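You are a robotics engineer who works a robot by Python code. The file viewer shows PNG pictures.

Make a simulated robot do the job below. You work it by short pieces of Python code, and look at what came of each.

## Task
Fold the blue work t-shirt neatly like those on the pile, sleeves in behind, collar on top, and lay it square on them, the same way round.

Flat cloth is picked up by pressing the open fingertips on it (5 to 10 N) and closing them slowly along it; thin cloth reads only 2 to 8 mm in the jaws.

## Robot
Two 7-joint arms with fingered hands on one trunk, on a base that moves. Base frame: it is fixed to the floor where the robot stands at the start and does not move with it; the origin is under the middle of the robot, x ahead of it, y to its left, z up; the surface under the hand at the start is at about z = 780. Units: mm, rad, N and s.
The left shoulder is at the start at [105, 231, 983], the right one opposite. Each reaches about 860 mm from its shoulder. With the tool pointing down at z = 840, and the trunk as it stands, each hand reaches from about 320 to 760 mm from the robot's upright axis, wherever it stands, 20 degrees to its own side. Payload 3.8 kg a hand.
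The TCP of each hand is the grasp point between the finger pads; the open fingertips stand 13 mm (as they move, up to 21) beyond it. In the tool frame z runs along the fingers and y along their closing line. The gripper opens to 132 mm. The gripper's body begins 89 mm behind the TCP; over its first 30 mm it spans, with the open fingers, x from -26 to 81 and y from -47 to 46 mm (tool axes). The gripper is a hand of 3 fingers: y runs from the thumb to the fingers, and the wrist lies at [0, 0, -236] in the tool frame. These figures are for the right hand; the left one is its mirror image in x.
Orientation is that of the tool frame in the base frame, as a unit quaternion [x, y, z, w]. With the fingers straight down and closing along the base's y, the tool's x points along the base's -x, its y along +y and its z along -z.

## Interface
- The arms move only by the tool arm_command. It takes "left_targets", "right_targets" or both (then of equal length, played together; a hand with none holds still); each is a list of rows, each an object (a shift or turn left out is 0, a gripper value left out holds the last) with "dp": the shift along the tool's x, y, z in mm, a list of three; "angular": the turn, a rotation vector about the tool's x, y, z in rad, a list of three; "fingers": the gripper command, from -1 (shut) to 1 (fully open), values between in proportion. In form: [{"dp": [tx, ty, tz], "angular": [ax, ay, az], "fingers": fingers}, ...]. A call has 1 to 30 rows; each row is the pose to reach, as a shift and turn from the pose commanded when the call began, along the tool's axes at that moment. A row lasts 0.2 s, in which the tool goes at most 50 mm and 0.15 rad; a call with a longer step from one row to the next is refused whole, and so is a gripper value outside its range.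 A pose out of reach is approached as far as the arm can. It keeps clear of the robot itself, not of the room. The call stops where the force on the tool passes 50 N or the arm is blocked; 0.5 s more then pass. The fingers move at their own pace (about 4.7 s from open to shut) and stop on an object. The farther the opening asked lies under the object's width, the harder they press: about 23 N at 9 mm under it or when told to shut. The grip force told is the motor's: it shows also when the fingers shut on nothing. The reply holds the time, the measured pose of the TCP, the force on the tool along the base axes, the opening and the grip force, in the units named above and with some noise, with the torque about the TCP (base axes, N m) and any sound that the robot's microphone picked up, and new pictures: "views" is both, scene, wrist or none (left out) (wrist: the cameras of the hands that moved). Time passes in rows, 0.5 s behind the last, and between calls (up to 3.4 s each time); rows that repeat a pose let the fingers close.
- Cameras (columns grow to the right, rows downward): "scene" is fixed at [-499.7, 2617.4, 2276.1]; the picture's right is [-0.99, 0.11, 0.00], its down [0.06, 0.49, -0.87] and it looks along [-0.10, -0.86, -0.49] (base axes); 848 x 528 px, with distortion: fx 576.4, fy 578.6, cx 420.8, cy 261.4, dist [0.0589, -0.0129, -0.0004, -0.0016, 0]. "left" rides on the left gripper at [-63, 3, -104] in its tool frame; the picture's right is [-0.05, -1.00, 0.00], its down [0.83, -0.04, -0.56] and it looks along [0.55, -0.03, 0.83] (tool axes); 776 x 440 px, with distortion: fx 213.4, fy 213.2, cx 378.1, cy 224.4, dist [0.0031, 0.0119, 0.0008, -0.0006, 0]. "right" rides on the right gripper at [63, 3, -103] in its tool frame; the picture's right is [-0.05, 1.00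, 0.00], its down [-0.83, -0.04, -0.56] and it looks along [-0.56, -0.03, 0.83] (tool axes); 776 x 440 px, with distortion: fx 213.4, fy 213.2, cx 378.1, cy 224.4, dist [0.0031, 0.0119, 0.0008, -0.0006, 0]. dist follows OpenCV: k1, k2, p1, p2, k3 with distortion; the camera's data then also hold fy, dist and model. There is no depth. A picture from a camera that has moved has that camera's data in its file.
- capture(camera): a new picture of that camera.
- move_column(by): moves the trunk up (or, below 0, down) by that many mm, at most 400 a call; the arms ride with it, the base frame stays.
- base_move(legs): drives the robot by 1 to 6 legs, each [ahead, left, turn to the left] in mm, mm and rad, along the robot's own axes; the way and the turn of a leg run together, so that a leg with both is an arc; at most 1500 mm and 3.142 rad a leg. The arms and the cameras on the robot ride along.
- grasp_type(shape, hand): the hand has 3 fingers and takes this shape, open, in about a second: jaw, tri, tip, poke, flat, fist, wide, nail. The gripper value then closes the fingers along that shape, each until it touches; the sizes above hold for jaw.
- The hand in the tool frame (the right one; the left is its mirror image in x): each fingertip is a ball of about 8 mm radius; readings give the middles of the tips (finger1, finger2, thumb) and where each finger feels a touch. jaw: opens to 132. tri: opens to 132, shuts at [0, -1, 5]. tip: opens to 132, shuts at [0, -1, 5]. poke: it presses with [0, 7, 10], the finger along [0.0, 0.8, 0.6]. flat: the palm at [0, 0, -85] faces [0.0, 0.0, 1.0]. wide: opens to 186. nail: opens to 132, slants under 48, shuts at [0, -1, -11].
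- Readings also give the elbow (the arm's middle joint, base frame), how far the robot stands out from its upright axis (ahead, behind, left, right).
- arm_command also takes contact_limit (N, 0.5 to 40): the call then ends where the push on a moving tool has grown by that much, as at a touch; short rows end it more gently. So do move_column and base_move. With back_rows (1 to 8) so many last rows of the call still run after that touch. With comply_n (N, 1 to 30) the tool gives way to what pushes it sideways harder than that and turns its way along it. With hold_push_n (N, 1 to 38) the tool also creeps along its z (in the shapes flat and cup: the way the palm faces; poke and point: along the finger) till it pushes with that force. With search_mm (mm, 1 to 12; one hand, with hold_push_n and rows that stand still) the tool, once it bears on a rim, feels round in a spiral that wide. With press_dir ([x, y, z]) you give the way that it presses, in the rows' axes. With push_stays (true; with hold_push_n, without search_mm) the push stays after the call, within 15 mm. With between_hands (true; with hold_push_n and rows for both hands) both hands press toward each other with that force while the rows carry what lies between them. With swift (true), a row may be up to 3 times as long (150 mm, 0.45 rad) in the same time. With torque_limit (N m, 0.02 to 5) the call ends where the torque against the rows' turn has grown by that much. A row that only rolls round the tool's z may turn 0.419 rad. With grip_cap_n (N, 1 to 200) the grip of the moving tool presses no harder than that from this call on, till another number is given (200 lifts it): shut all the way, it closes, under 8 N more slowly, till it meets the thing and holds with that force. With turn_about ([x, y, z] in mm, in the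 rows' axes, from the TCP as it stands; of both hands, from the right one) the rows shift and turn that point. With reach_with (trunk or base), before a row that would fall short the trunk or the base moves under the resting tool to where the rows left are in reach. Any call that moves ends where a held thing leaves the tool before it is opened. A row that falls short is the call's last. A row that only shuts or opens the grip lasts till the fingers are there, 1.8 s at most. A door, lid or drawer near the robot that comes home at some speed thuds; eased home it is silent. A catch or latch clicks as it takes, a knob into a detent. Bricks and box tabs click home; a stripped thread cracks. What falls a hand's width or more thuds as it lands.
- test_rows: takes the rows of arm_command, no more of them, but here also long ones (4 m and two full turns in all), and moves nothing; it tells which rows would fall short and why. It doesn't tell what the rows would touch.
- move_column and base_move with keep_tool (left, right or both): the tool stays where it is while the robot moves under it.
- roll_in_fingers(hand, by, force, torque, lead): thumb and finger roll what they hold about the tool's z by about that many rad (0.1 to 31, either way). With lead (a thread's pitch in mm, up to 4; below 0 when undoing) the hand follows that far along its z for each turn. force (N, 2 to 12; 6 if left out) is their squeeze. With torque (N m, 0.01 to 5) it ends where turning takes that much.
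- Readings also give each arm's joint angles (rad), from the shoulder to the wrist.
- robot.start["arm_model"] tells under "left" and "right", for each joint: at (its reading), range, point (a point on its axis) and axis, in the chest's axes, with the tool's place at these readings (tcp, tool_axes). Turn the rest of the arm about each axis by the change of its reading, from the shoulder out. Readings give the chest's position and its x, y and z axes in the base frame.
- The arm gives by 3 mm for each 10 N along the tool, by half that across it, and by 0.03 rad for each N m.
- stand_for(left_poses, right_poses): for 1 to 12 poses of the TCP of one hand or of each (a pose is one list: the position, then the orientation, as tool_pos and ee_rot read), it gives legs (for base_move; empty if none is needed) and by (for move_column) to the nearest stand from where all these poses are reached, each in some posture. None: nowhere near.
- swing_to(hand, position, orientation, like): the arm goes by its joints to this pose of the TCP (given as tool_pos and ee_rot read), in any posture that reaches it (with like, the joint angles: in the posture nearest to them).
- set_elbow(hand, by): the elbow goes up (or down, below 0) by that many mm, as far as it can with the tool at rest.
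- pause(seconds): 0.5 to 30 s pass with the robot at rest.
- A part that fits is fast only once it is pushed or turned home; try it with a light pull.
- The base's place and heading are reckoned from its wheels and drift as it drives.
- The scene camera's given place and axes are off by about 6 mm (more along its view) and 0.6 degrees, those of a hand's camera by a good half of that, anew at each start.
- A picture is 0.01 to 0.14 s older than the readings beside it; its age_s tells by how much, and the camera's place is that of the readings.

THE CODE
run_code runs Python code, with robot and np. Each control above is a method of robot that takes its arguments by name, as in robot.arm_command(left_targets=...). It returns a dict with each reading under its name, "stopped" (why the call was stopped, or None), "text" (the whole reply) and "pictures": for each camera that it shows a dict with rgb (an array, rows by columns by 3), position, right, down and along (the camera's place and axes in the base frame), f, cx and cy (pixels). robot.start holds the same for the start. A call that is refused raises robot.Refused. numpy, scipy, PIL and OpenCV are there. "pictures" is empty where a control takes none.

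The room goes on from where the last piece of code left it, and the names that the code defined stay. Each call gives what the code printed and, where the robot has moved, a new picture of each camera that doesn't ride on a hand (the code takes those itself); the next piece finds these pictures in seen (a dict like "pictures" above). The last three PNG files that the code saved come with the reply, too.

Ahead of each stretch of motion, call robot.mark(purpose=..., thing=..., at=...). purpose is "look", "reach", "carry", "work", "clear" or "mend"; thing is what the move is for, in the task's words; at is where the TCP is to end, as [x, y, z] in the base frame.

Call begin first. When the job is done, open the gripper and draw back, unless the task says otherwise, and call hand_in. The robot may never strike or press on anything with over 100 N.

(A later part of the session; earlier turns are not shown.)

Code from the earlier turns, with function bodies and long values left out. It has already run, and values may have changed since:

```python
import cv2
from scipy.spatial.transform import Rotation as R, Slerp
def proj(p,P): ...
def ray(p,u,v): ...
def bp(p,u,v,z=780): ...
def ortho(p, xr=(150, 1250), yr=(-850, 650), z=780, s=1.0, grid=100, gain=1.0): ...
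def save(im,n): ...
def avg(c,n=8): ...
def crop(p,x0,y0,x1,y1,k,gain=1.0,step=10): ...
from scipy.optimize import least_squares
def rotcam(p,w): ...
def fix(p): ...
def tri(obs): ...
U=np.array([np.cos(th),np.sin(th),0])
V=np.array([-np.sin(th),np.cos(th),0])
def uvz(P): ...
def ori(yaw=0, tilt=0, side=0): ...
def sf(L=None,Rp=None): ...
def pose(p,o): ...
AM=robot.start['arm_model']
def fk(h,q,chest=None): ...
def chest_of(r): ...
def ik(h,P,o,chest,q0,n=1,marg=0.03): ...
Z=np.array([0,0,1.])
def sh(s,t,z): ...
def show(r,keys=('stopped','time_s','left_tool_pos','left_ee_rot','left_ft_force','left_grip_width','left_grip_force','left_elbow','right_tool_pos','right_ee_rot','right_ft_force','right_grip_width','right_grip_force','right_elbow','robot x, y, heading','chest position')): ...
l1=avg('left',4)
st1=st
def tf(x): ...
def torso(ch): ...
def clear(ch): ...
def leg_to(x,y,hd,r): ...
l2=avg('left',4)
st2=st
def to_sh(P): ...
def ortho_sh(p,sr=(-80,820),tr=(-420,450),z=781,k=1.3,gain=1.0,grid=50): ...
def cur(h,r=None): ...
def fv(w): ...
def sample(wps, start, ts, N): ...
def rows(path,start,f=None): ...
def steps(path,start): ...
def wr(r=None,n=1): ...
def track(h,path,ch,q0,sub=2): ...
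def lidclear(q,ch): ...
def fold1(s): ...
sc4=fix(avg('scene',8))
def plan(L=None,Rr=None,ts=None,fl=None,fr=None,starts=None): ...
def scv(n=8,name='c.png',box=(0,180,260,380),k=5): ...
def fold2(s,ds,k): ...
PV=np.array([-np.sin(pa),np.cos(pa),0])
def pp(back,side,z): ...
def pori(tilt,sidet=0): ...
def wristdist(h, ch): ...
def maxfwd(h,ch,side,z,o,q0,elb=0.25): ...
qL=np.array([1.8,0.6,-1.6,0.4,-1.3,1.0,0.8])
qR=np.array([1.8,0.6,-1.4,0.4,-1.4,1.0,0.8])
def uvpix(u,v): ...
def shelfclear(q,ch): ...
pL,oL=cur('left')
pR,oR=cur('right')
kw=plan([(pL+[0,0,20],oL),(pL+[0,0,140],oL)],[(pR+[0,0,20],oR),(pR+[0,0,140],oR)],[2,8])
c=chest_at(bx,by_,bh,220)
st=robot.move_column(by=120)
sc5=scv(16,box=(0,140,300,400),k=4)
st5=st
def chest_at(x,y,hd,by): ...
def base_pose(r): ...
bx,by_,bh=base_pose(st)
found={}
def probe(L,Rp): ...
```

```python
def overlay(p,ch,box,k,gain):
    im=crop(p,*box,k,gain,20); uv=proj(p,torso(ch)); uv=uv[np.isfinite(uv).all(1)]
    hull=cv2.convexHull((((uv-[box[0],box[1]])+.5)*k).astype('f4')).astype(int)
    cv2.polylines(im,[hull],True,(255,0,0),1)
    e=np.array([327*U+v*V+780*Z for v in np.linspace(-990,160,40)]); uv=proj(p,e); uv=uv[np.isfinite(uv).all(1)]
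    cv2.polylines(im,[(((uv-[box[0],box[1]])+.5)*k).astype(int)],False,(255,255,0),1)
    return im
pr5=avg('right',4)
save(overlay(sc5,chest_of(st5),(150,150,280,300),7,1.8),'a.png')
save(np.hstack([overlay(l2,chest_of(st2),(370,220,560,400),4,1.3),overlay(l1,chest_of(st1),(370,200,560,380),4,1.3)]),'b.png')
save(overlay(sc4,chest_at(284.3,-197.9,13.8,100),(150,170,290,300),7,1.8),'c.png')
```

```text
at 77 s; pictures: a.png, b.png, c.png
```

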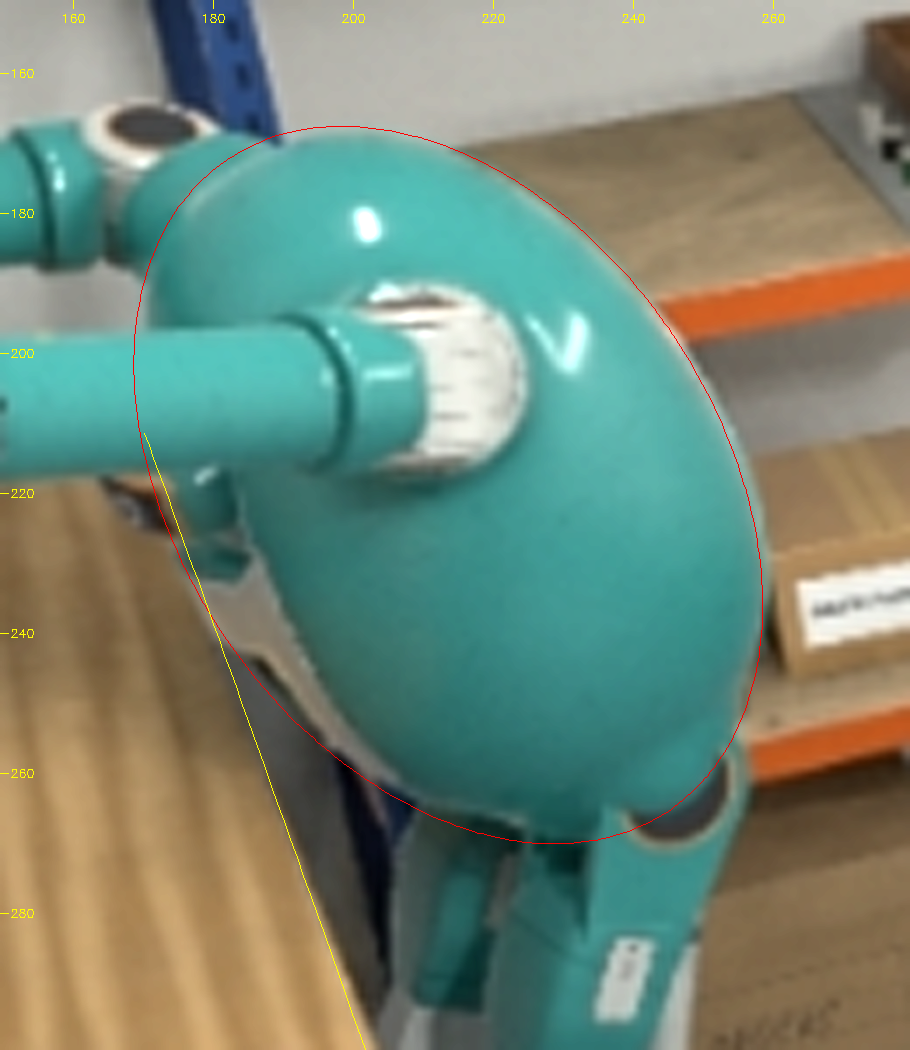

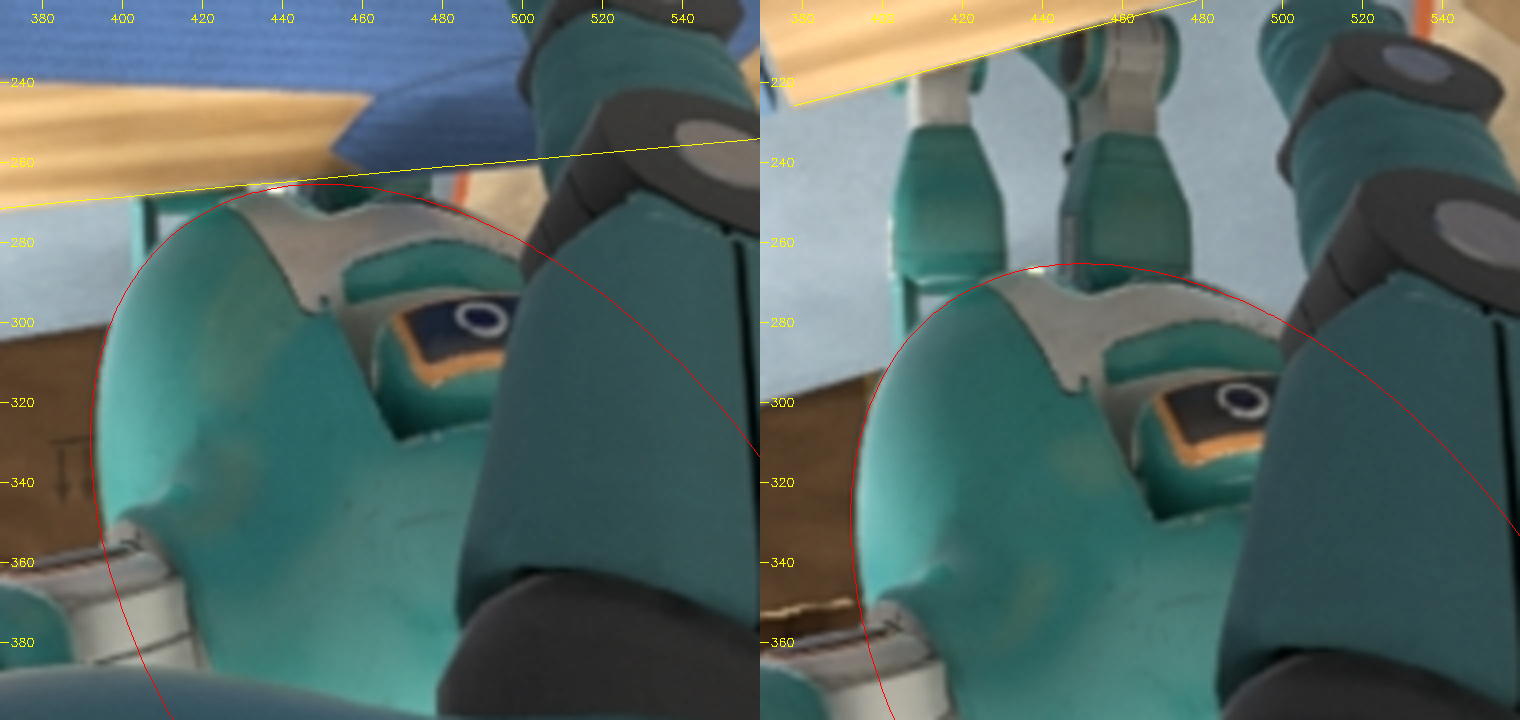

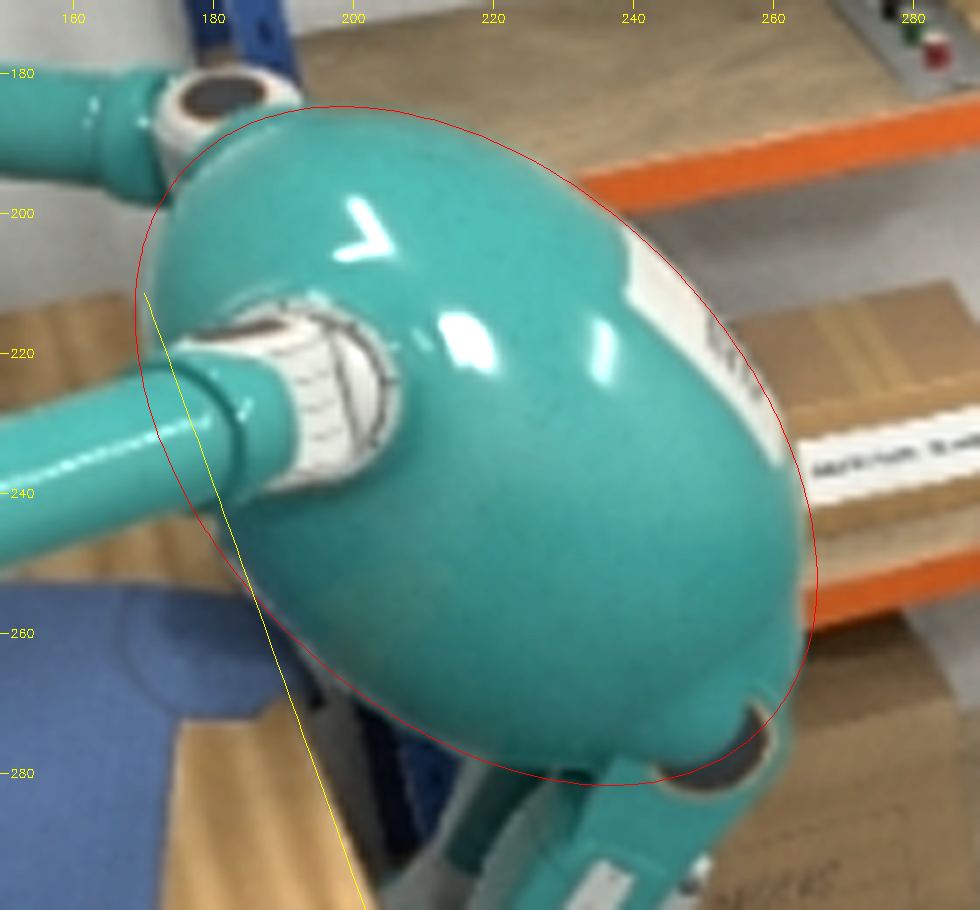

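```python
def umax(by,hd,m=8):
    c=chest_at(0,0,hd,by); P=torso(c); sel=(P[:,2]<785)&(P[:,2]>735); return 327-m-(P[sel]@U).max()
res=[]
for by in (60,100,140,186):
    for hd in (0,3,6,9):
        u=umax(by,hd)
        for tilt,sd in [(35,-15),(45,-15),(45,-22)]:
            o=pori(tilt,sd); v=-340
            for it in range(3):
                P=u*U+v*V; c=chest_at(P[0],P[1],hd,by); b=maxfwd('right',c,-99,835,o,qR); cl=shelfclear(b[1],c); v+=(12-cl)*1.0
            P=u*U+v*V; c=chest_at(P[0],P[1],hd,by); b=maxfwd('right',c,-99,835,o,qR); a=maxfwd('left',c,99,835,o,qL)
            res.append((by,hd,round(u),round(v),tilt,sd,round(a[0]),round(b[0]),shelfclear(b[1],c)))
for key in [(35,-15),(45,-15),(45,-22)]:
    for by in (60,100,140,186):
        print(sorted([r for r in res if r[4:6]==key and r[0]==by],key=lambda r:max(r[6],r[7]))[:2])
```

```text
[(60, 0, 188, -297, 35, -15, 114, 114, 12), (60, 3, 189, -308, 35, -15, 121, 95, 12)]
[(100, 0, 205, -306, 35, -15, 96, 102, 12), (100, 3, 206, -316, 35, -15, 104, 83, 12)]
[(140, 0, 223, -312, 35, -15, 101, 104, 12), (140, 3, 224, -320, 35, -15, 112, 86, 12)]
[(186, 0, 238, -315, 35, -15, 128, 118, 12), (186, 3, 240, -323, 35, -15, 136, 99, 12)]
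[(60, 0, 188, -296, 45, -15, 97, 88, 11), (60, 3, 189, -306, 45, -15, 105, 68, 12)]
[(100, 0, 205, -304, 45, -15, 82, 77, 12), (100, 3, 206, -314, 45, -15, 90, 58, 12)]
[(140, 0, 223, -310, 45, -15, 92, 82, 12), (140, 3, 224, -319, 45, -15, 101, 63, 12)]
[(186, 0, 238, -313, 45, -15, 125, 99, 11), (186, 3, 240, -321, 45, -15, 133, 79, 12)]
[(60, 3, 189, -309, 45, -22, 72, 57, 12), (60, 0, 188, -299, 45, -22, 64, 76, 12)]
[(100, 3, 206, -316, 45, -22, 60, 48, 12), (100, 0, 205, -308, 45, -22, 49, 66, 11)]
[(140, 3, 224, -321, 45, -22, 70, 54, 12), (140, 0, 223, -313, 45, -22, 60, 71, 12)]
[(186, 0, 238, -316, 45, -22, 90, 89, 12), (186, 3, 240, -324, 45, -22, 99, 69, 12)]
at 77 s; pictures: none, as the robot has not moved
```

```python
def pori2(tilt,sd=0,yw=0):
    return R.from_euler('z',yw,degrees=True)*pori(tilt,sd)
def reachq(h,c,P,o,q0,elb=0.3):
    lo,hi=np.array(AM[h]['range']).T; lo=lo+0.03; hi=hi-0.03; lo[3]=elb
    def f(q):
        p,T,_,_=fk(h,q,c); return np.r_[p-P,300*(R.from_matrix(T)*o.inv()).as_rotvec(),0.3*(q-q0)]
    s=least_squares(f,np.clip(q0,lo+.01,hi-.01),bounds=(lo,hi),max_nfev=60); return s.x,np.linalg.norm(s.fun[:6])
for by in (110,186):
    for hd in (0,-8,-16,-24):
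        u=umax(by,hd); v=-310
        oR=pori2(45,-12,-10)
        for it in range(3):
            P=u*U+v*V; c=chest_at(P[0],P[1],hd,by); b=maxfwd('right',c,-90,885,oR,qR); v+=(14-shelfclear(b[1],c))
        P=u*U+v*V; c=chest_at(P[0],P[1],hd,by); b=maxfwd('right',c,-90,885,oR,qR)
        print(by,hd,round(u),round(v),'R',round(b[0]),'L',[round(maxfwd('left',c,99,838,pori2(*k),qL)[0]) for k in [(25,-20,0),(30,-20,-10),(35,-20,-10),(35,-25,-15),(40,-25,-15)]])
for by in (110,186):
    for hd in (15,25,35):
        u=umax(by,hd)
        for v in (-330,-380):
            P=u*U+v*V; c=chest_at(P[0],P[1],hd,by); out=[maxfwd('right',c,-99,838,pori2(*k),qR) for k in [(10,0,0),(20,-5,0),(30,-10,0)]]
            print(by,hd,round(u),v,[round(o[0]) for o in out],shelfclear(out[0][1],c),clear(c))
```

```text
110 0 210 -309 R 65 L [95, 72, 57, 41, 27]
110 -8 205 -286 R 117 L [72, 49, 33, 18, 4]
110 -16 198 -288 R 162 L [24, 4, -12, -23, -38]
110 -24 190 -275 R 218 L [-2, -21, -37, -47, -61]
186 0 238 -316 R 77 L [120, 97, 84, 68, 56]
186 -8 233 -298 R 128 L [92, 70, 56, 41, 29]
186 -16 226 -304 R 171 L [38, 19, 5, -6, -18]
186 -24 218 -294 R 225 L [9, -9, -23, -33, -45]
110 15 215 -330 [142, 91, 46] 34 (12, 122)
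110 15 215 -380 [120, 71, 28] -2 (12, 72)
110 25 215 -330 [106, 55, 10] 71 (12, 114)
110 25 215 -380 [83, 34, -10] 41 (12, 64)
110 35 212 -330 [81, 28, -18] 107 (12, 105)
110 35 212 -380 [55, 5, -39] 82 (12, 55)
186 15 243 -330 [152, 103, 61] 34 (12, 122)
186 15 243 -380 [129, 82, 42] -3 (12, 72)
186 25 245 -330 [112, 62, 20] 67 (11, 114)
186 25 245 -380 [88, 41, 0] 39 (11, 64)
186 35 241 -330 [83, 33, -10] 103 (11, 107)
186 35 241 -380 [58, 10, -31] 77 (11, 57)
at 77 s; pictures: none, as the robot has not moved
```

```python
def shelfc(q,ch):
    P,T,pts,ax=fk('right',q,ch); best=1e9
    for a,b,r in [(pts[1],pts[1],67),(pts[1],pts[2],57),(pts[2],pts[3],50),(pts[3],pts[5],47)]:
        X=a+np.linspace(0,1,12)[:,None]*(b-a); u=X@U;v=X@V
        best=min(best,(np.hypot(np.maximum(u-228,0),np.maximum(v+654,0))-r).min())
    return best
def shelfclear(q,ch): return round(shelfc(q,ch))
def solve(by,back,elb=0.32,ms=12,mt=6):
    loL,hiL=np.array(AM['left']['range']).T; loL=loL+.05;hiL=hiL-.05; loL[3]=elb
    u0={hd:umax(by,hd,mt) for hd in (-10,0,10,20)}
    def f(x):
        hd,v=x[0],x[1]; u=np.interp(hd,list(u0),list(u0.values())); P=u*U+v*V; c=chest_at(P[0],P[1],hd,by); out=[]
        for h,sd,q,k,q0 in (('left',99,x[2:9],x[16:19],qL),('right',-99,x[9:16],x[19:22],qR)):
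            p,T,_,_=fk(h,q,c); out+=[3*(p-pp(back,sd,838)),900*(R.from_matrix(T)*pori2(*k).inv()).as_rotvec(),0.3*(q-q0),[0.10*k[0],0.2*k[1],0.2*k[2]]]
        out.append([3*max(0,ms-shelfc(x[9:16],c))]); return np.concatenate(out)
    x0=np.r_[3,-315,qL,qR,40,-20,-10,40,-10,-5]
    s=least_squares(f,x0,bounds=(np.r_[-10,-450,loL,loL,[-70]*6],np.r_[20,-200,hiL,hiL,[70]*6]),max_nfev=150,x_scale=np.r_[3,20,[.1]*14,[5]*6])
    x=s.x; return dict(by=by,back=back,hd=round(x[0],1),v=round(x[1]),u=round(np.interp(x[0],list(u0),list(u0.values()))),L=x[16:19].round(),R=x[19:22].round(),cost=round(s.cost)),x
sol={}
for by in (80,110,140,186):
    for back in (40,55,70):
        d,x=solve(by,back); sol[by,back]=(d,x); print(d)
```

```text
{'by': 80, 'back': 40, 'hd': np.float64(5.0), 'v': -323, 'u': 201, 'L': array([ 47., -19., -13.]), 'R': array([49., -8., -8.]), 'cost': 36}
{'by': 80, 'back': 55, 'hd': np.float64(5.2), 'v': -324, 'u': 201, 'L': array([ 44., -18., -11.]), 'R': array([43., -7., -6.]), 'cost': 30}
{'by': 80, 'back': 70, 'hd': np.float64(5.3), 'v': -324, 'u': 201, 'L': array([ 41., -16.,  -9.]), 'R': array([39., -7., -5.]), 'cost': 25}
{'by': 110, 'back': 40, 'hd': np.float64(3.7), 'v': -325, 'u': 213, 'L': array([ 44., -20., -11.]), 'R': array([50., -8., -9.]), 'cost': 36}
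{'by': 110, 'back': 55, 'hd': np.float64(3.8), 'v': -325, 'u': 213, 'L': array([ 41., -17., -10.]), 'R': array([45., -7., -7.]), 'cost': 28}
{'by': 110, 'back': 70, 'hd': np.float64(3.8), 'v': -325, 'u': 213, 'L': array([ 38., -17.,  -8.]), 'R': array([40., -7., -5.]), 'cost': 23}
{'by': 140, 'back': 40, 'hd': np.float64(3.5), 'v': -327, 'u': 226, 'L': array([ 44., -22., -12.]), 'R': array([ 53., -10., -12.]), 'cost': 41}
{'by': 140, 'back': 55, 'hd': np.float64(3.6), 'v': -327, 'u': 226, 'L': array([ 41., -19., -11.]), 'R': array([46., -9., -8.]), 'cost': 32}
{'by': 140, 'back': 70, 'hd': np.float64(4.0), 'v': -328, 'u': 226, 'L': array([ 38., -18.,  -9.]), 'R': array([40., -8., -6.]), 'cost': 26}
{'by': 186, 'back': 40, 'hd': np.float64(4.5), 'v': -332, 'u': 242, 'L': array([ 57., -20., -24.]), 'R': array([ 62.,  -9., -15.]), 'cost': 61}
{'by': 186, 'back': 55, 'hd': np.float64(3.3), 'v': -332, 'u': 242, 'L': array([ 41., -26., -13.]), 'R': array([ 53., -11., -15.]), 'cost': 47}
{'by': 186, 'back': 70, 'hd': np.float64(3.9), 'v': -332, 'u': 242, 'L': array([ 43., -20., -12.]), 'R': array([ 45., -10., -10.]), 'cost': 34}
at 77 s; pictures: none, as the robot has not moved
```

```python
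d,x=solve(100,45); print(d)
FS=d['u']*U+d['v']*V; FH=float(d['hd']); print(FS)
HW=np.linalg.norm(cur('left')[0][:2]-cur('right')[0][:2])/2; print(HW)
def pair(M,psi,kl,kr=None):
    kr=kl if kr is None else kr; Rz=R.from_euler('z',psi-26.3,degrees=True); l=Rz.apply(PV)
    return (M+HW*l+[0,0,1.5],Rz*pori2(*kl)),(M-HW*l-[0,0,1.5],Rz*pori2(*kr))
def toPre(M):
    return R.from_euler('z',bh-FH,degrees=True).apply(M-FS)+[bx,by_,0]
M0=(cur('left')[0]+cur('right')[0])/2; psi0=np.degrees(np.arctan2(*(cur('left')[0]-cur('right')[0])[1::-1]))%360-90; print(M0,psi0)
def carry(hb=395,hs=0,tl=30):
    M1=toPre(pp(hb,hs,1245)); psi1=26.3+bh-FH
    def at(a,z,k): 
        M=M0+(M1-M0)*a; M[2]=z; return pair(M,psi0+(psi1-psi0)*a,(k,0,0))
    W=[at(0,1090,3),at(0.08,1160,8),at(0.35,1215,16),at(0.7,1238,24),at(1,1245,tl)]
    return [w[0] for w in W],[w[1] for w in W],[5,10,15,20,26]
def lay(hb=395):
    W=[pair(pp(370,0,1140),26.3,(30,0,0)),pair(pp(280,0,1050),26.3,(30,-3,0),(30,0,0)),pair(pp(180,0,950),26.3,(32,-10,-4),(34,-3,-2)),pair(pp(100,0,875),26.3,(38,-16,-8),(42,-6,-6)),pair(pp(45,0,838),26.3,tuple(d['L']),tuple(d['R']))]
    return [w[0] for w in W],[w[1] for w in W],[2,9,16,22,28]
Lc,Rc,tc=carry(); Ll,Rl,tl=lay()
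c1=chest_of(st); c2=chest_at(FS[0],FS[1],FH,186); c3=chest_at(FS[0],FS[1],FH,100); print(clear(c2),clear(c3))
for h,Wc,Wl in (('left',Lc,Ll),('right',Rc,Rl)):
    cf=lidclear if h=='left' else shelfclear
    pth=sample(Wc,cur(h),tc,26); tr=track(h,pth,c1,st[h+'_joint angles']); q=tr[-1][0]
    print(h,'carry',steps(pth,cur(h)),min(cf(t[0],c1) for t in tr),round(max(t[1] for t in tr),1),q.round(2))
    print(' drive',[cf(q,chest_at(bx+(FS[0]-bx)*a,by_+(FS[1]-by_)*a,bh+(FH-bh)*a,186)) for a in np.linspace(0,1,6)],uvz(fk(h,q,c2)[2][3]))
    P,T,_,_=fk(h,q,c2); s0=(P-[0,0,84],R.from_matrix(T)); tr=track(h,[s0]*2,c3,q); q=tr[-1][0]; print(' lowered',cf(q,c3),tr[-1][1].round(1),q.round(2))
    pth=sample(Wl,s0,tl,28); tr=track(h,pth,c3,q); print(' lay',steps(pth,s0),[cf(t[0],c3) for t in tr[::3]],round(max(t[1] for t in tr),1),tr[-1][0].round(2))
```

```text
{'by': 100, 'back': 45, 'hd': np.float64(3.8), 'v': -324, 'u': 209, 'L': array([ 42., -20., -10.]), 'R': array([48., -8., -7.]), 'cost': 33}
[ 310.03365183 -229.20762364    0.        ]
98.82927197951021
[ 761.65   77.35 1014.3 ] 99.22881329575287
(37, 137) (10, 136)
left carry (np.float64(17.2), 0.064) 203 22.6 [ 2.67 -0.11 -1.5   0.34 -1.36  1.79  1.36]
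 drive [423, 415, 404, 398, 395, 397] [ 429. -382. 1333.]
 lowered 385 0.0 [ 2.89  0.02 -1.47  0.6  -1.38  1.82  1.52]
 lay (np.float64(20.7), 0.032) [385, 384, 384, 383, 383, 382, 382, 381, 381, 381] 22.2 [ 2.09 -0.04 -2.56  0.05 -0.71  0.72  1.03]
right carry (np.float64(25.4), 0.064) 96 0.2 [ 1.98  1.53 -1.04  1.33 -1.33  1.63 -0.03]
 drive [96, 61, 26, -8, -42, -57] [ 265. -860. 1280.]
 lowered -48 0.0 [ 2.17  1.64 -0.93  1.43 -1.35  1.72  0.03]
 lay (np.float64(20.7), 0.03) [-47, -42, -37, -30, -24, -17, -11, -4, 2, 10] 0.1 [ 1.84  0.63 -1.09  0.34 -1.69  0.65 -0.28]
at 77 s; pictures: none, as the robot has not moved
```

```python
def swivel(h,q,ch,dz):
    P,T,pts,ax=fk(h,q,ch); o=R.from_matrix(T); z0=pts[3][2]; lo,hi=np.array(AM[h]['range']).T; q=np.array(q,float)
    for zt in np.linspace(z0,z0+dz,6)[1:]:
        q0=q.copy()
        def f(qq):
            p,T,pts,_=fk(h,qq,ch); return np.r_[5*(p-P),1500*(R.from_matrix(T)*o.inv()).as_rotvec(),0.5*(pts[3][2]-zt),0.3*(qq-q0)]
        q=least_squares(f,np.clip(q,lo+.051,hi-.051),bounds=(lo+.05,hi-.05)).x
    return q
def carry(hb,kl,kr,zt=1245):
    M1=toPre(pp(hb,0,zt)); psi1=26.3+bh-FH
    def at(a,z,k): 
        M=M0+(M1-M0)*a; M[2]=z; return pair(M,psi0+(psi1-psi0)*a,tuple(k*np.array(kl)),tuple(k*np.array(kr)))
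    W=[at(0,1090,0.1),at(0.08,1160,0.3),at(0.35,1215,0.6),at(0.7,zt-7,0.85),at(1,zt,1)]
    return [w[0] for w in W],[w[1] for w in W],[5,10,15,20,26]
def lay(kl,kr,el,er,eb=45):
    def mix(a,b,f): return tuple(np.array(a)*(1-f)+np.array(b)*f)
    W=[pair(pp(b,0,z),26.3,mix(kl,el,f),mix(kr,er,f)) for b,z,f in [(370,1140,0),(280,1050,0.1),(180,950,0.35),(100,875,0.7),(eb,838,1)]]
    return [w[0] for w in W],[w[1] for w in W],[2,9,16,22,28]
for kl,kr,dz in [((35,-18,-5),(30,0,0),120),((35,-18,-5),(30,0,0),160),((32,-20,-5),(20,0,0),160),((32,-20,-5),(20,8,0),160)]:
  print('==',kl,kr,dz)
  Lc,Rc,tc=carry(395,kl,kr); Ll,Rl,tl=lay(kl,kr,(43,-22,-11),(48,-9,-8))
  for h,Wc,Wl in (('left',Lc,Ll),('right',Rc,Rl)):
    cf=lidclear if h=='left' else shelfclear
    pth=sample(Wc,cur(h),tc,26); tr=track(h,pth,c1,st[h+'_joint angles']); q=tr[-1][0]
    print(h,'carry',min(cf(t[0],c1) for t in tr),round(max(t[1] for t in tr),1),q.round(2))
    if h=='right':
        z0=fk(h,q,c1)[2][3][2]; q=swivel(h,q,c1,dz); print(' raised',round(fk(h,q,c1)[2][3][2]-z0),q.round(2))
        print(' drive',[cf(q,chest_at(bx+(FS[0]-bx)*a,by_+(FS[1]-by_)*a,bh+(FH-bh)*a,186)) for a in np.linspace(0,1,6)],uvz(fk(h,q,c2)[2][3]))
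    P,T,_,_=fk(h,q,c2); s0=(P-[0,0,84],R.from_matrix(T)); tr=track(h,[s0]*2,c3,q); q=tr[-1][0]; print(' lowered',cf(q,c3),tr[-1][1].round(1),q.round(2))
    pth=sample(Wl,s0,tl,28); tr=track(h,pth,c3,q); print(' lay',[cf(t[0],c3) for t in tr[::3]],round(max(t[1] for t in tr),1),'elbow',[round(t[0][3],2) for t in tr[::4]],tr[-1][0].round(2))
```

```text
== (35, -18, -5) (30, 0, 0) 120
left carry 202 0.2 [ 2.58  0.19 -1.34  1.01 -1.57  1.56  1.8 ]
 lowered 384 0.0 [ 2.79  0.23 -1.31  1.09 -1.6   1.64  1.87]
 lay [384, 384, 383, 383, 382, 382, 382, 381, 381, 381] 0.1 elbow [np.float64(1.11), np.float64(1.19), np.float64(1.23), np.float64(1.2), np.float64(1.11), np.float64(0.94), np.float64(0.72)] [ 2.06  0.2  -1.59  0.51 -1.95  0.75  1.4 ]
right carry 96 0.2 [ 1.98  1.53 -1.04  1.33 -1.33  1.63 -0.03]
 raised 96 [ 2.92  1.45 -2.46  1.32 -0.83  1.25 -0.23]
 drive [80, 46, 14, -15, -48, -50] [ 228. -814. 1376.]
 lowered -57 0.0 [ 2.91  1.67 -1.91  1.44 -1.16  1.51 -0.04]
 lay [-57, -53, -45, -36, -25, -15, -6, 1, 6, 12] 0.1 elbow [np.float64(1.43), np.float64(1.42), np.float64(1.38), np.float64(1.29), np.float64(1.14), np.float64(0.94), np.float64(0.68)] [ 1.96  0.66 -1.83  0.39 -1.05  0.5  -0.23]
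== (35, -18, -5) (30, 0, 0) 160
left carry 202 0.2 [ 2.58  0.19 -1.34  1.01 -1.57  1.56  1.8 ]
 lowered 384 0.0 [ 2.79  0.23 -1.31  1.09 -1.6   1.64  1.87]
 lay [384, 384, 383, 383, 382, 382, 382, 381, 381, 381] 0.1 elbow [np.float64(1.11), np.float64(1.19), np.float64(1.23), np.float64(1.2), np.float64(1.11), np.float64(0.94), np.float64(0.72)] [ 2.06  0.2  -1.59  0.51 -1.95  0.75  1.4 ]
right carry 96 0.2 [ 1.98  1.53 -1.04  1.33 -1.33  1.63 -0.03]
 raised 97 [ 2.92  1.45 -2.46  1.32 -0.83  1.25 -0.23]
 drive [80, 47, 14, -15, -47, -50] [ 229. -814. 1376.]
 lowered -57 0.0 [ 2.91  1.67 -1.91  1.43 -1.15  1.51 -0.04]
 lay [-57, -53, -45, -36, -25, -15, -6, 1, 6, 12] 0.1 elbow [np.float64(1.43), np.float64(1.42), np.float64(1.38), np.float64(1.29), np.float64(1.14), np.float64(0.94), np.float64(0.68)] [ 1.96  0.66 -1.83  0.39 -1.05  0.5  -0.23]
== (32, -20, -5) (20, 0, 0) 160
left carry 202 0.2 [ 2.56  0.22 -1.32  1.03 -1.56  1.53  1.81]
 lowered 384 0.0 [ 2.77  0.26 -1.29  1.12 -1.59  1.61  1.88]
 lay [384, 384, 383, 383, 382, 382, 381, 381, 381, 381] 0.1 elbow [np.float64(1.14), np.float64(1.21), np.float64(1.24), np.float64(1.21), np.float64(1.11), np.float64(0.94), np.float64(0.72)] [ 2.06  0.2  -1.58  0.51 -1.96  0.75  1.4 ]
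right carry 103 0.2 [ 2.09  1.39 -1.13  1.14 -1.38  1.82 -0.08]
 raised 101 [ 2.85  1.28 -2.52  1.13 -0.71  1.41 -0.32]
 drive [95, 62, 30, 0, -29, -50] [ 271. -786. 1396.]
 lowered -15 64.1 [ 2.85  1.1  -2.52  0.55 -0.55  1.77 -0.55]
 lay [-16, -19, -32, -21, -11, -3, 3, 8, 11, 12] 59.6 elbow [np.float64(0.62), np.float64(0.9), np.float64(1.19), np.float64(1.11), np.float64(1.0), np.float64(0.84), np.float64(0.63)] [ 2.02  0.63 -2.21  0.39 -0.6   0.45 -0.33]
== (32, -20, -5) (20, 8, 0) 160
left carry 202 0.2 [ 2.56  0.22 -1.32  1.03 -1.56  1.53  1.81]
 lowered 384 0.0 [ 2.77  0.26 -1.29  1.12 -1.59  1.61  1.88]
 lay [384, 384, 383, 383, 382, 382, 381, 381, 381, 381] 0.1 elbow [np.float64(1.14), np.float64(1.21), np.float64(1.24), np.float64(1.21), np.float64(1.11), np.float64(0.94), np.float64(0.72)] [ 2.06  0.2  -1.58  0.51 -1.96  0.75  1.4 ]
right carry 103 41.1 [ 2.33  0.96 -1.95  0.12 -0.81  1.97 -0.61]
 raised 28 [ 2.5   1.04 -2.52  0.43 -0.35  1.79 -0.58]
 drive [102, 79, 58, 31, 1, -24] [ 370. -762. 1359.]
 lowered -11 137.2 [ 2.5   1.14 -2.52  0.43 -0.19  1.79 -0.7 ]
 lay [-10, 3, 5, 8, 10, 11, 12, 12, 12, 11] 129.0 elbow [np.float64(0.43), np.float64(0.08), np.float64(0.08), np.float64(0.08), np.float64(0.08), np.float64(0.08), np.float64(0.08)] [ 1.88  0.5  -0.67  0.08 -1.99  0.65 -0.46]
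at 77 s; pictures: none, as the robot has not moved
```

```python
for kr in [(35,0,0),(45,0,0),(45,-10,-8),(55,0,0),(55,-10,-8),(62,0,0)]:
  Lc,Rc,tc=carry(400,(40,-18,-5),kr); Ll,Rl,tl=lay((40,-18,-5),kr,(43,-22,-11),(48,-9,-8))
  h='right'; cf=shelfclear
  pth=sample(Rc,cur(h),tc,26); tr=track(h,pth,c1,st[h+'_joint angles']); qc=tr[-1][0]
  print('==',kr,'carry',min(cf(t[0],c1) for t in tr),round(max(t[1] for t in tr),1),qc.round(2),uvz(fk(h,qc,c2)[2][3]))
  for dz in (-100,-170,-240):
    z0=fk(h,qc,c1)[2][3][2]; q=swivel(h,qc,c1,dz); s=f' {round(fk(h,q,c1)[2][3][2]-z0)} {q.round(2)} drive {min(cf(q,chest_at(bx+(FS[0]-bx)*a,by_+(FS[1]-by_)*a,bh+(FH-bh)*a,186)) for a in np.linspace(0,1,6))} {uvz(fk(h,q,c2)[2][3])}'
    P,T,_,_=fk(h,q,c2); s0=(P-[0,0,84],R.from_matrix(T)); tr=track(h,[s0]*2,c3,q); q=tr[-1][0]; s+=f' lowered {cf(q,c3)} {tr[-1][1].round(1)} j6 {q[5]:.2f}'
    pth=sample(Rl,s0,tl,28); tr=track(h,pth,c3,q); print(s,'\n     lay',[cf(t[0],c3) for t in tr[::3]],round(max(t[1] for t in tr),1),tr[-1][0].round(2),'elbow z',round(min(fk(h,t[0],c3)[2][3][2] for t in tr)))
```

```text
== (35, 0, 0) carry 89 0.2 [ 1.91  1.61 -0.99  1.43 -1.3   1.52 -0.01] [ 240. -868. 1272.]
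 -82 [ 1.48  1.26 -0.09  1.41 -1.78  1.96 -0.  ] drive -57 [ 321. -864. 1190.] lowered -38 0.0 j6 1.96 
     lay [-36, -33, -30, -27, -22, -16, -10, -3, 4, 11] 0.1 [ 1.75  0.57 -0.49  0.38 -2.29  0.75 -0.27] elbow z 981
 -83 [ 1.48  1.25 -0.08  1.41 -1.78  1.96  0.  ] drive -57 [ 321. -864. 1189.] lowered -38 0.0 j6 1.96 
     lay [-36, -32, -30, -26, -22, -16, -10, -3, 4, 11] 0.1 [ 1.75  0.57 -0.49  0.38 -2.29  0.75 -0.27] elbow z 981
 -85 [ 1.47  1.25 -0.07  1.42 -1.78  1.96  0.  ] drive -57 [ 321. -864. 1187.] lowered -38 0.0 j6 1.96 
     lay [-36, -32, -30, -26, -22, -16, -9, -3, 4, 11] 0.1 [ 1.75  0.57 -0.49  0.38 -2.29  0.75 -0.27] elbow z 981
== (45, 0, 0) carry 76 0.2 [ 1.76  1.74 -0.92  1.58 -1.25  1.27 -0.01] [ 198. -874. 1263.]
 -100 [ 1.28  1.3   0.07  1.55 -1.73  1.78  0.03] drive -57 [ 291. -876. 1163.] lowered -45 0.0 j6 1.82 
     lay [-44, -40, -37, -32, -27, -20, -12, -4, 4, 11] 0.1 [ 1.75  0.56 -0.42  0.38 -2.35  0.76 -0.28] elbow z 963
 -123 [ 1.31  1.13  0.23  1.56 -1.91  1.96 -0.01] drive -54 [ 331. -860. 1140.] lowered -37 0.0 j6 1.93 
     lay [-36, -33, -31, -27, -23, -17, -9, -2, 5, 11] 0.1 [ 1.74  0.54 -0.31  0.38 -2.44  0.77 -0.3 ] elbow z 952
 -124 [ 1.31  1.13  0.23  1.56 -1.92  1.96 -0.01] drive -54 [ 331. -860. 1138.] lowered -37 0.0 j6 1.93 
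     lay [-36, -33, -31, -27, -23, -17, -9, -2, 5, 11] 0.1 [ 1.74  0.54 -0.31  0.38 -2.44  0.77 -0.31] elbow z 952
== (45, -10, -8) carry 76 0.2 [ 1.87  1.75 -1.01  1.75 -1.51  1.29  0.21] [ 198. -872. 1270.]
 -100 [ 1.29  1.33 -0.01  1.72 -1.89  1.78  0.15] drive -57 [ 286. -878. 1169.] lowered -46 0.0 j6 1.83 
     lay [-44, -40, -37, -33, -27, -20, -12, -4, 3, 11] 0.1 [ 1.75  0.56 -0.44  0.38 -2.33  0.76 -0.28] elbow z 963
 -129 [ 1.31  1.15  0.14  1.72 -2.07  1.96  0.07] drive -56 [ 328. -862. 1141.] lowered -39 0.0 j6 1.93 
     lay [-38, -35, -32, -29, -24, -18, -10, -3, 4, 11] 0.1 [ 1.74  0.54 -0.35  0.38 -2.4   0.77 -0.3 ] elbow z 953
 -130 [ 1.3   1.15  0.15  1.72 -2.07  1.96  0.07] drive -56 [ 328. -862. 1139.] lowered -39 0.0 j6 1.93 
     lay [-38, -35, -32, -29, -24, -18, -10, -3, 4, 11] 0.1 [ 1.74  0.54 -0.35  0.38 -2.4   0.77 -0.3 ] elbow z 953
== (55, 0, 0) carry 63 0.2 [ 1.59  1.87 -0.87  1.71 -1.16  0.98 -0.04] [ 157. -872. 1263.]
 -100 [ 1.01  1.46  0.13  1.68 -1.56  1.42  0.06] drive -57 [ 226. -890. 1163.] lowered -57 0.0 j6 1.43 
     lay [-57, -57, -56, -48, -39, -29, -19, -9, 1, 11] 0.1 [ 1.76  0.58 -0.58  0.38 -2.21  0.74 -0.25] elbow z 971
 -169 [ 1.23  0.97  0.46  1.69 -2.04  1.96 -0.07] drive -48 [ 350. -845. 1094.] lowered -33 0.0 j6 1.93 
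     lay [-32, -30, -28, -25, -21, -15, -7, 0, 6, 11] 0.1 [ 1.73  0.51 -0.14  0.38 -2.57  0.79 -0.34] elbow z 919
 -170 [ 1.23  0.97  0.46  1.7  -2.05  1.96 -0.07] drive -48 [ 350. -844. 1093.] lowered -33 0.0 j6 1.93 
     lay [-32, -30, -28, -25, -21, -15, -7, 0, 6, 11] 0.1 [ 1.73  0.51 -0.14  0.38 -2.58  0.79 -0.34] elbow z 919
== (55, -10, -8) carry 64 0.2 [ 1.72  1.87 -0.96  1.87 -1.52  1.01  0.23] [ 157. -871. 1266.]
 -100 [ 1.04  1.47  0.09  1.83 -1.8   1.46  0.19] drive -57 [ 228. -890. 1166.] lowered -57 0.0 j6 1.48 
     lay [-57, -57, -53, -46, -37, -28, -18, -8, 1, 11] 0.1 [ 1.76  0.58 -0.55  0.38 -2.24  0.74 -0.26] elbow z 966
 -170 [ 1.18  1.04  0.34  1.84 -2.15  1.9   0.01] drive -55 [ 332. -854. 1096.] lowered -32 0.0 j6 1.97 
     lay [-31, -29, -28, -25, -21, -14, -7, 0, 6, 11] 0.1 [ 1.73  0.51 -0.14  0.38 -2.58  0.79 -0.34] elbow z 914
 -177 [ 1.21  0.97  0.38  1.85 -2.22  1.96 -0.04] drive -49 [ 349. -844. 1089.] lowered -36 0.0 j6 1.92 
     lay [-35, -33, -31, -28, -23, -16, -9, -1, 6, 11] 0.1 [ 1.74  0.51 -0.18  0.38 -2.54  0.79 -0.33] elbow z 918
== (62, 0, 0) carry 54 0.2 [ 1.47  1.96 -0.85  1.79 -1.08  0.75 -0.1 ] [ 131. -865. 1269.]
 -12 [ 2.92  1.97 -2.27  1.8  -1.22  0.79 -0.07] drive -53 [ 133. -869. 1256.] lowered -57 0.1 j6 0.96 
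     lay [-57, -57, -57, -57, -43, -26, -12, -3, 4, 11] 0.2 [ 1.95  0.66 -1.8   0.39 -1.09  0.51 -0.22] elbow z 1042
 -13 [ 2.92  1.97 -2.27  1.8  -1.22  0.79 -0.06] drive -53 [ 133. -869. 1255.] lowered -57 0.1 j6 0.96 
     lay [-57, -57, -57, -57, -43, -26, -12, -3, 4, 11] 0.2 [ 1.95  0.66 -1.8   0.39 -1.09  0.51 -0.22] elbow z 1042
 -14 [ 2.92  1.98 -2.26  1.8  -1.22  0.79 -0.06] drive -53 [ 132. -869. 1254.] lowered -57 0.1 j6 0.96 
     lay [-57, -57, -57, -57, -43, -26, -12, -3, 4, 11] 0.2 [ 1.95  0.66 -1.8   0.39 -1.09  0.51 -0.22] elbow z 1042
at 77 s; pictures: none, as the robot has not moved
```

```python
def zlay(b): return np.interp(b,[45,100,180,280,370,400],[838,875,950,1050,1140,1161])
def mix(a,b,f): return tuple(np.array(a)*(1-f)+np.array(b)*f)
def kat(b,k0,k1): return mix(k0,k1,np.interp(b,[45,100,180,280,370],[1,0.75,0.4,0.12,0]))
KL0,KL1,KR0,KR1=(35,-18,-5),(43,-22,-11),(25,0,0),(48,-9,-8)
def laypair(b): return pair(pp(b,0,zlay(b)),26.3,kat(b,KL0,KL1),kat(b,KR0,KR1))
bs=[400,350,300,250,200,170,140,120,100,80,60,45]
qRh=np.array([2.17,1.55,-1.0,1.3,-1.35,1.8,0]); qLh=np.array([2.79,0.23,-1.31,1.09,-1.6,1.64,1.87])
for hd,v in [(4,-324),(4,-260),(4,-220),(12,-320),(12,-280),(12,-250),(20,-340),(20,-300),(20,-270),(28,-340),(28,-300)]:
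    u=umax(100,hd,6); P=u*U+v*V; c=chest_at(P[0],P[1],hd,100)
    trR=track('right',[laypair(400)[1]]*2+[laypair(b)[1] for b in bs],c,qRh)[2:]; trL=track('left',[laypair(400)[0]]*2+[laypair(b)[0] for b in bs],c,qLh)[2:]
    print(hd,round(u),v,'clr',[shelfclear(t[0],c) for t in trR]); print('      eR',[round(float(t[0][3]),1) if t[1]<1 else 'x' for t in trR],'eL',[round(float(t[0][3]),1) if t[1]<1 else 'x' for t in trL])
```

```text
4 209 -324 clr [-43, -38, -32, -26, -20, -15, -11, -8, -4, 0, 5, 10]
      eR [1.4, 1.3, 1.3, 1.3, 1.2, 1.1, 1.1, 1.0, 0.9, 0.8, 0.6, 0.4] eL [1.1, 1.2, 1.2, 1.2, 1.2, 1.1, 1.0, 1.0, 0.9, 0.8, 0.6, 0.5]
4 209 -260 clr [-17, -8, 2, 10, 18, 25, 32, 38, 46, 63, 63, 64]
      eR [1.1, 1.1, 1.1, 1.0, 1.0, 0.9, 0.8, 0.7, 0.5, 'x', 'x', 'x'] eL [0.5, 0.7, 0.8, 0.8, 0.7, 0.6, 0.4, 'x', 'x', 'x', 'x', 'x']
4 209 -220 clr [4, 16, 28, 40, 56, 65, 74, 88, 86, 87, 89, 91]
      eR [0.9, 0.9, 0.9, 0.8, 0.7, 0.6, 0.4, 'x', 'x', 'x', 'x', 'x'] eL ['x', 'x', 'x', 'x', 'x', 'x', 'x', 'x', 'x', 'x', 'x', 'x']
12 212 -320 clr [-14, -9, -4, 2, 9, 13, 17, 20, 22, 25, 28, 28]
      eR [1.4, 1.4, 1.5, 1.4, 1.4, 1.3, 1.3, 1.2, 1.1, 1.1, 1.0, 0.9] eL [0.9, 1.0, 1.0, 1.0, 0.9, 0.8, 0.7, 0.6, 0.4, 'x', 'x', 'x']
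12 212 -280 clr [1, 4, 9, 15, 23, 29, 35, 40, 44, 49, 55, 59]
      eR [1.3, 1.3, 1.3, 1.3, 1.2, 1.2, 1.1, 1.1, 1.0, 0.9, 0.8, 0.7] eL [0.4, 0.6, 0.7, 0.6, 0.5, 0.2, 'x', 'x', 'x', 'x', 'x', 'x']
12 212 -250 clr [9, 17, 25, 34, 42, 47, 53, 58, 64, 70, 78, 87]
      eR [1.2, 1.2, 1.2, 1.2, 1.1, 1.1, 1.0, 0.9, 0.8, 0.7, 0.6, 0.4] eL ['x', 'x', 'x', 'x', 'x', 'x', 'x', 'x', 'x', 'x', 'x', 'x']
20 214 -340 clr [13, 17, 21, 26, 33, 36, 40, 40, 40, 40, 40, 39]
      eR [1.6, 1.6, 1.6, 1.6, 1.6, 1.5, 1.5, 1.4, 1.4, 1.3, 1.2, 1.2] eL [0.9, 0.9, 0.9, 0.9, 0.8, 0.7, 0.5, 'x', 'x', 'x', 'x', 'x']
20 214 -300 clr [18, 21, 25, 32, 41, 47, 53, 57, 61, 65, 68, 71]
      eR [1.4, 1.5, 1.5, 1.5, 1.4, 1.4, 1.3, 1.3, 1.2, 1.2, 1.1, 1.0] eL [0.3, 0.5, 0.5, 0.5, 'x', 'x', 'x', 'x', 'x', 'x', 'x', 'x']
20 214 -270 clr [27, 32, 38, 45, 53, 59, 65, 69, 75, 80, 85, 89]
      eR [1.3, 1.3, 1.4, 1.4, 1.3, 1.3, 1.2, 1.2, 1.1, 1.1, 1.0, 0.9] eL ['x', 'x', 'x', 'x', 'x', 'x', 'x', 'x', 'x', 'x', 'x', 'x']
28 213 -340 clr [38, 40, 44, 50, 59, 64, 70, 73, 74, 73, 73, 73]
      eR [1.6, 1.6, 1.7, 1.7, 1.6, 1.6, 1.6, 1.5, 1.5, 1.4, 1.4, 1.3] eL [0.6, 0.7, 0.7, 0.6, 0.2, 'x', 'x', 'x', 'x', 'x', 'x', 'x']
28 213 -300 clr [42, 49, 52, 57, 66, 73, 80, 85, 91, 95, 100, 102]
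      eR [1.4, 1.5, 1.5, 1.5, 1.5, 1.5, 1.4, 1.4, 1.4, 1.3, 1.2, 1.2] eL ['x', 'x', 'x', 'x', 'x', 'x', 'x', 'x', 'x', 'x', 'x', 'x']
at 77 s; pictures: none, as the robot has not moved
```

```python
def tilt_for(c,b,el,sd=0):
    P=pair(pp(b,0,zlay(b)),26.3,(0,0,0))[1][0]; q=qR.copy()
    for k in range(-10,62,2):
        q,e=reachq('right',c,P,pori2(k,sd*k/48,sd*k/48),np.array([1.9,0.8,-1.1,0.7,-1.5,1.2,-0.1]),el)
        if e<1: return k,q
    return None,q
for hd,v in [(4,-324),(4,-312),(6,-324),(6,-314),(8,-330),(8,-320)]:
    u=umax(100,hd,6); P=u*U+v*V; c=chest_at(P[0],P[1],hd,100); o=[]
    for b in (260,200,160,120,50):
        k,q=tilt_for(c,b,0.45,-8); o.append((b,k,shelfclear(q,c),round(float(q[5]),2)))
    print(hd,round(u),v,o,'L',[round(maxfwd('left',c,99,838,pori2(*k),qL,0.33)[0]) for k in [(40,-20,-10),(43,-22,-11),(45,-25,-15),(50,-28,-18)]])
for hd,v in [(16,-335),(20,-345),(24,-355),(24,-340)]:
    u=umax(100,hd,6); P=u*U+v*V; c=chest_at(P[0],P[1],hd,100)
    for kr in [(20,0,0),(14,0,0)]:
        q,e=reachq('right',c,laypair(400)[1][0],pori2(*kr),qRh); print(hd,v,kr,'hover',shelfclear(q,c),round(e,1),q.round(2),end=' | ')
    print('L',[round(maxfwd('left',c,99,930,pori2(*k),qL,0.4)[0]) for k in [(38,-20,-8),(43,-22,-11),(45,-25,-15)]],clear(c))
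```

```text
4 209 -324 [(260, 4, 5, 1.84), (200, 14, 3, 1.56), (160, 20, 6, 1.38), (120, 28, 6, 1.15), (50, 48, 7, 0.64)] L [50, 36, 22, 5]
4 209 -312 [(260, 6, 11, 1.81), (200, 14, 14, 1.56), (160, 22, 12, 1.34), (120, 30, 14, 1.11), (50, 50, 16, 0.6)] L [63, 49, 34, 17]
6 210 -324 [(260, 2, 11, 1.87), (200, 10, 13, 1.57), (160, 18, 12, 1.42), (120, 26, 12, 1.2), (50, 44, 13, 0.73)] L [62, 49, 33, 17]
6 210 -314 [(260, 4, 16, 1.85), (200, 12, 19, 1.6), (160, 18, 21, 1.37), (120, 26, 21, 1.2), (50, 46, 21, 0.68)] L [74, 60, 44, 26]
8 211 -330 [(260, 0, 12, 1.91), (200, 8, 12, 1.67), (160, 16, 11, 1.46), (120, 22, 11, 1.23), (50, 40, 10, 0.81)] L [69, 55, 40, 23]
8 211 -320 [(260, 0, 21, 1.86), (200, 10, 21, 1.63), (160, 16, 21, 1.45), (120, 24, 20, 1.24), (50, 42, 20, 0.77)] L [80, 66, 50, 33]
16 -335 (20, 0, 0) hover 6 0.0 [ 2.21  1.86 -0.95  1.46 -1.34  1.97  0.06] | 16 -335 (14, 0, 0) hover 2 3.1 [ 2.94  1.8  -1.78  1.39 -1.32  1.98  0.02] | L [124, 98, 79] (10, 116)
20 -345 (20, 0, 0) hover 20 0.0 [ 2.03  1.97 -0.78  1.51 -1.3   1.98  0.08] | 20 -345 (14, 0, 0) hover 4 0.0 [ 0.91  2.22 -0.03  1.35 -1.01  1.81 -0.07] | L [137, 111, 93] (9, 103)
24 -355 (20, 0, 0) hover 32 0.0 [ 2.06  2.09 -0.82  1.56 -1.26  1.98  0.1 ] | 24 -355 (14, 0, 0) hover 30 0.0 [ 1.44  2.12 -0.34  1.45 -1.17  1.98  0.05] | L [150, 124, 106] (9, 90)
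24 -340 (20, 0, 0) hover 32 0.0 [ 2.04  2.1  -0.82  1.52 -1.28  1.98  0.04] | 24 -340 (14, 0, 0) hover 30 0.0 [ 1.43  2.12 -0.35  1.4  -1.18  1.98 -0.01] | L [169, 142, 122] (9, 105)
at 77 s; pictures: none, as the robot has not moved
```

```python
def pairE(M,psi,kl,kr,tip=14):
    (a,oa),(b,ob)=pair(M,psi,kl,kr); return (a-oa.apply([0,0,tip]),oa),(b-ob.apply([0,0,tip]),ob)
SA=(213*U-338*V,22.); SB=(210*U-315*V,6.)
def toPre(M,S): return R.from_euler('z',bh-S[1],degrees=True).apply(M-S[0])+[bx,by_,0]
E0=(cur('left')[0]+cur('left')[1].apply([0,0,14])+cur('right')[0]+cur('right')[1].apply([0,0,14]))/2
KLh,KRh=(34,-18,-6),(24,0,0)
def carry(hb=392,zt=1240):
    M1=toPre(pp(hb,0,zt),SA); psi1=26.3+bh-SA[1]
    def at(a,z,k): 
        M=E0+(M1-E0)*a; M[2]=z; return pairE(M,psi0+(psi1-psi0)*a,tuple(k*np.array(KLh)),tuple(k*np.array(KRh)))
    W=[at(0,1075,0.1),at(0.06,1145,0.25),at(0.33,1205,0.55),at(0.7,zt-7,0.85),at(1,zt,1)]
    return [w[0] for w in W],[w[1] for w in W],[4,8,14,20,28]
def lay1():
    W=[pairE(pp(368,0,1135),26.3,KLh,(22,0,0)),pairE(pp(285,0,1053),26.3,(35,-19,-7),(16,0,0)),pairE(pp(205,0,973),26.3,(37,-21,-9),(13,-2,-2))]
    return [w[0] for w in W],[w[1] for w in W],[3,9,15]
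def lay2(eb=38,ez=830):
    W=[pairE(pp(150,0,918),26.3,(38,-21,-10),(21,-4,-4)),pairE(pp(92,0,864),26.3,(41,-23,-12),(33,-6,-6)),pairE(pp(eb,0,ez),26.3,(45,-25,-15),(48,-9,-8))]
    return [w[0] for w in W],[w[1] for w in W],[4,9,15]
def rep(name,h,tr,cs):
    cf=lidclear if h=='left' else shelfclear
    if not isinstance(cs,list): cs=[cs]*len(tr)
    print(f'{h:5} {name:6} clr {min(cf(t[0],c) for t,c in zip(tr,cs))} err {max(t[1] for t in tr):.1f} elbow min {min(t[0][3] for t in tr):.2f} j6 max {max(t[0][5] for t in tr):.2f} q',tr[-1][0].round(2))
def between(S0,S1,by,n=8): return [chest_at(*(S0[0]+(S1[0]-S0[0])*a)[:2],S0[1]+(S1[1]-S0[1])*a,by) for a in np.linspace(0,1,n)]
def hold(h,pose_,cs,q):
    tr=[]
    for c in cs: tr+=track(h,[pose_],c,q); q=tr[-1][0]
    return tr
CA=chest_at(*SA[0][:2],SA[1],100); CB=chest_at(*SB[0][:2],SB[1],100); print(clear(CA),clear(CB))
SIM={}
for i,h in enumerate(('left','right')):
    W=carry(); pth=sample(W[i],cur(h),W[2],28); tr=track(h,pth,c1,st[h+'_joint angles']); rep('carry',h,tr,c1); q=tr[-1][0]; print('   steps',steps(pth,cur(h)))
    cs=between((np.array([bx,by_,0]),bh),SA,186); rep('drive',h,[(q,0)]*len(cs),cs)
    P,T,_,_=fk(h,q,cs[-1]); tr=[];cc=[]
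    for a in np.linspace(0,1,5):
        c=chest_at(*SA[0][:2],SA[1],186-86*a); s0=(P-[0,0,84*a],R.from_matrix(T)); tr+=track(h,[s0],c,q); q=tr[-1][0]; cc.append(c)
    rep('lower',h,tr,cc)
    W=lay1(); p1=sample(W[i],s0,W[2],15); tr=track(h,p1,CA,q); rep('lay1',h,tr,CA); q=tr[-1][0]
    cs=between(SA,SB,100); tr=hold(h,p1[-1],cs,q); rep('turn',h,tr,cs); q=tr[-1][0]
    W=lay2(); p2=sample(W[i],p1[-1],W[2],15); tr=track(h,p2,CB,q); rep('lay2',h,tr,CB); SIM[h]=(pth,s0,p1,p2)
```

```text
(10, 108) (10, 144)
left  carry  clr 205 err 0.0 elbow min 0.74 j6 max 1.81 q [ 2.71 -0.07 -1.21  0.74 -1.51  1.47  1.55]
   steps (np.float64(23.7), 0.081)
left  drive  clr 423 err 0.0 elbow min 0.74 j6 max 1.47 q [ 2.71 -0.07 -1.21  0.74 -1.51  1.47  1.55]
left  lower  clr 381 err 0.0 elbow min 0.74 j6 max 1.53 q [ 2.91 -0.05 -1.19  0.8  -1.54  1.53  1.62]
left  lay1   clr 375 err 0.2 elbow min 0.81 j6 max 1.52 q [ 2.46  0.   -1.45  0.84 -1.79  1.1   1.54]
left  turn   clr 372 err 0.0 elbow min 0.84 j6 max 1.18 q [ 2.41  0.35 -1.53  1.17 -1.86  1.18  1.79]
left  lay2   clr 370 err 0.1 elbow min 0.53 j6 max 1.15 q [ 2.06  0.19 -1.6   0.53 -1.95  0.65  1.39]
right carry  clr 56 err 0.2 elbow min 0.41 j6 max 1.86 q [ 2.01  1.96 -1.05  1.49 -1.3   1.84  0.03]
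   steps (np.float64(35.8), 0.077)
right drive  clr -8 err 0.0 elbow min 1.49 j6 max 1.84 q [ 2.01  1.96 -1.05  1.49 -1.3   1.84  0.03]
right lower  clr -8 err 0.0 elbow min 1.49 j6 max 1.93 q [ 2.15  2.06 -0.89  1.52 -1.29  1.93  0.05]
right lay1   clr 24 err 0.2 elbow min 1.19 j6 max 1.92 q [ 1.92  1.59 -1.14  1.19 -1.49  1.6   0.03]
right turn   clr 14 err 0.1 elbow min 0.63 j6 max 1.62 q [ 2.12  1.   -1.18  0.63 -1.61  1.62 -0.21]
right lay2   clr 15 err 0.0 elbow min 0.61 j6 max 1.55 q [ 1.78  0.8  -1.17  0.61 -1.8   0.64 -0.02]
at 77 s; pictures: none, as the robot has not moved
```

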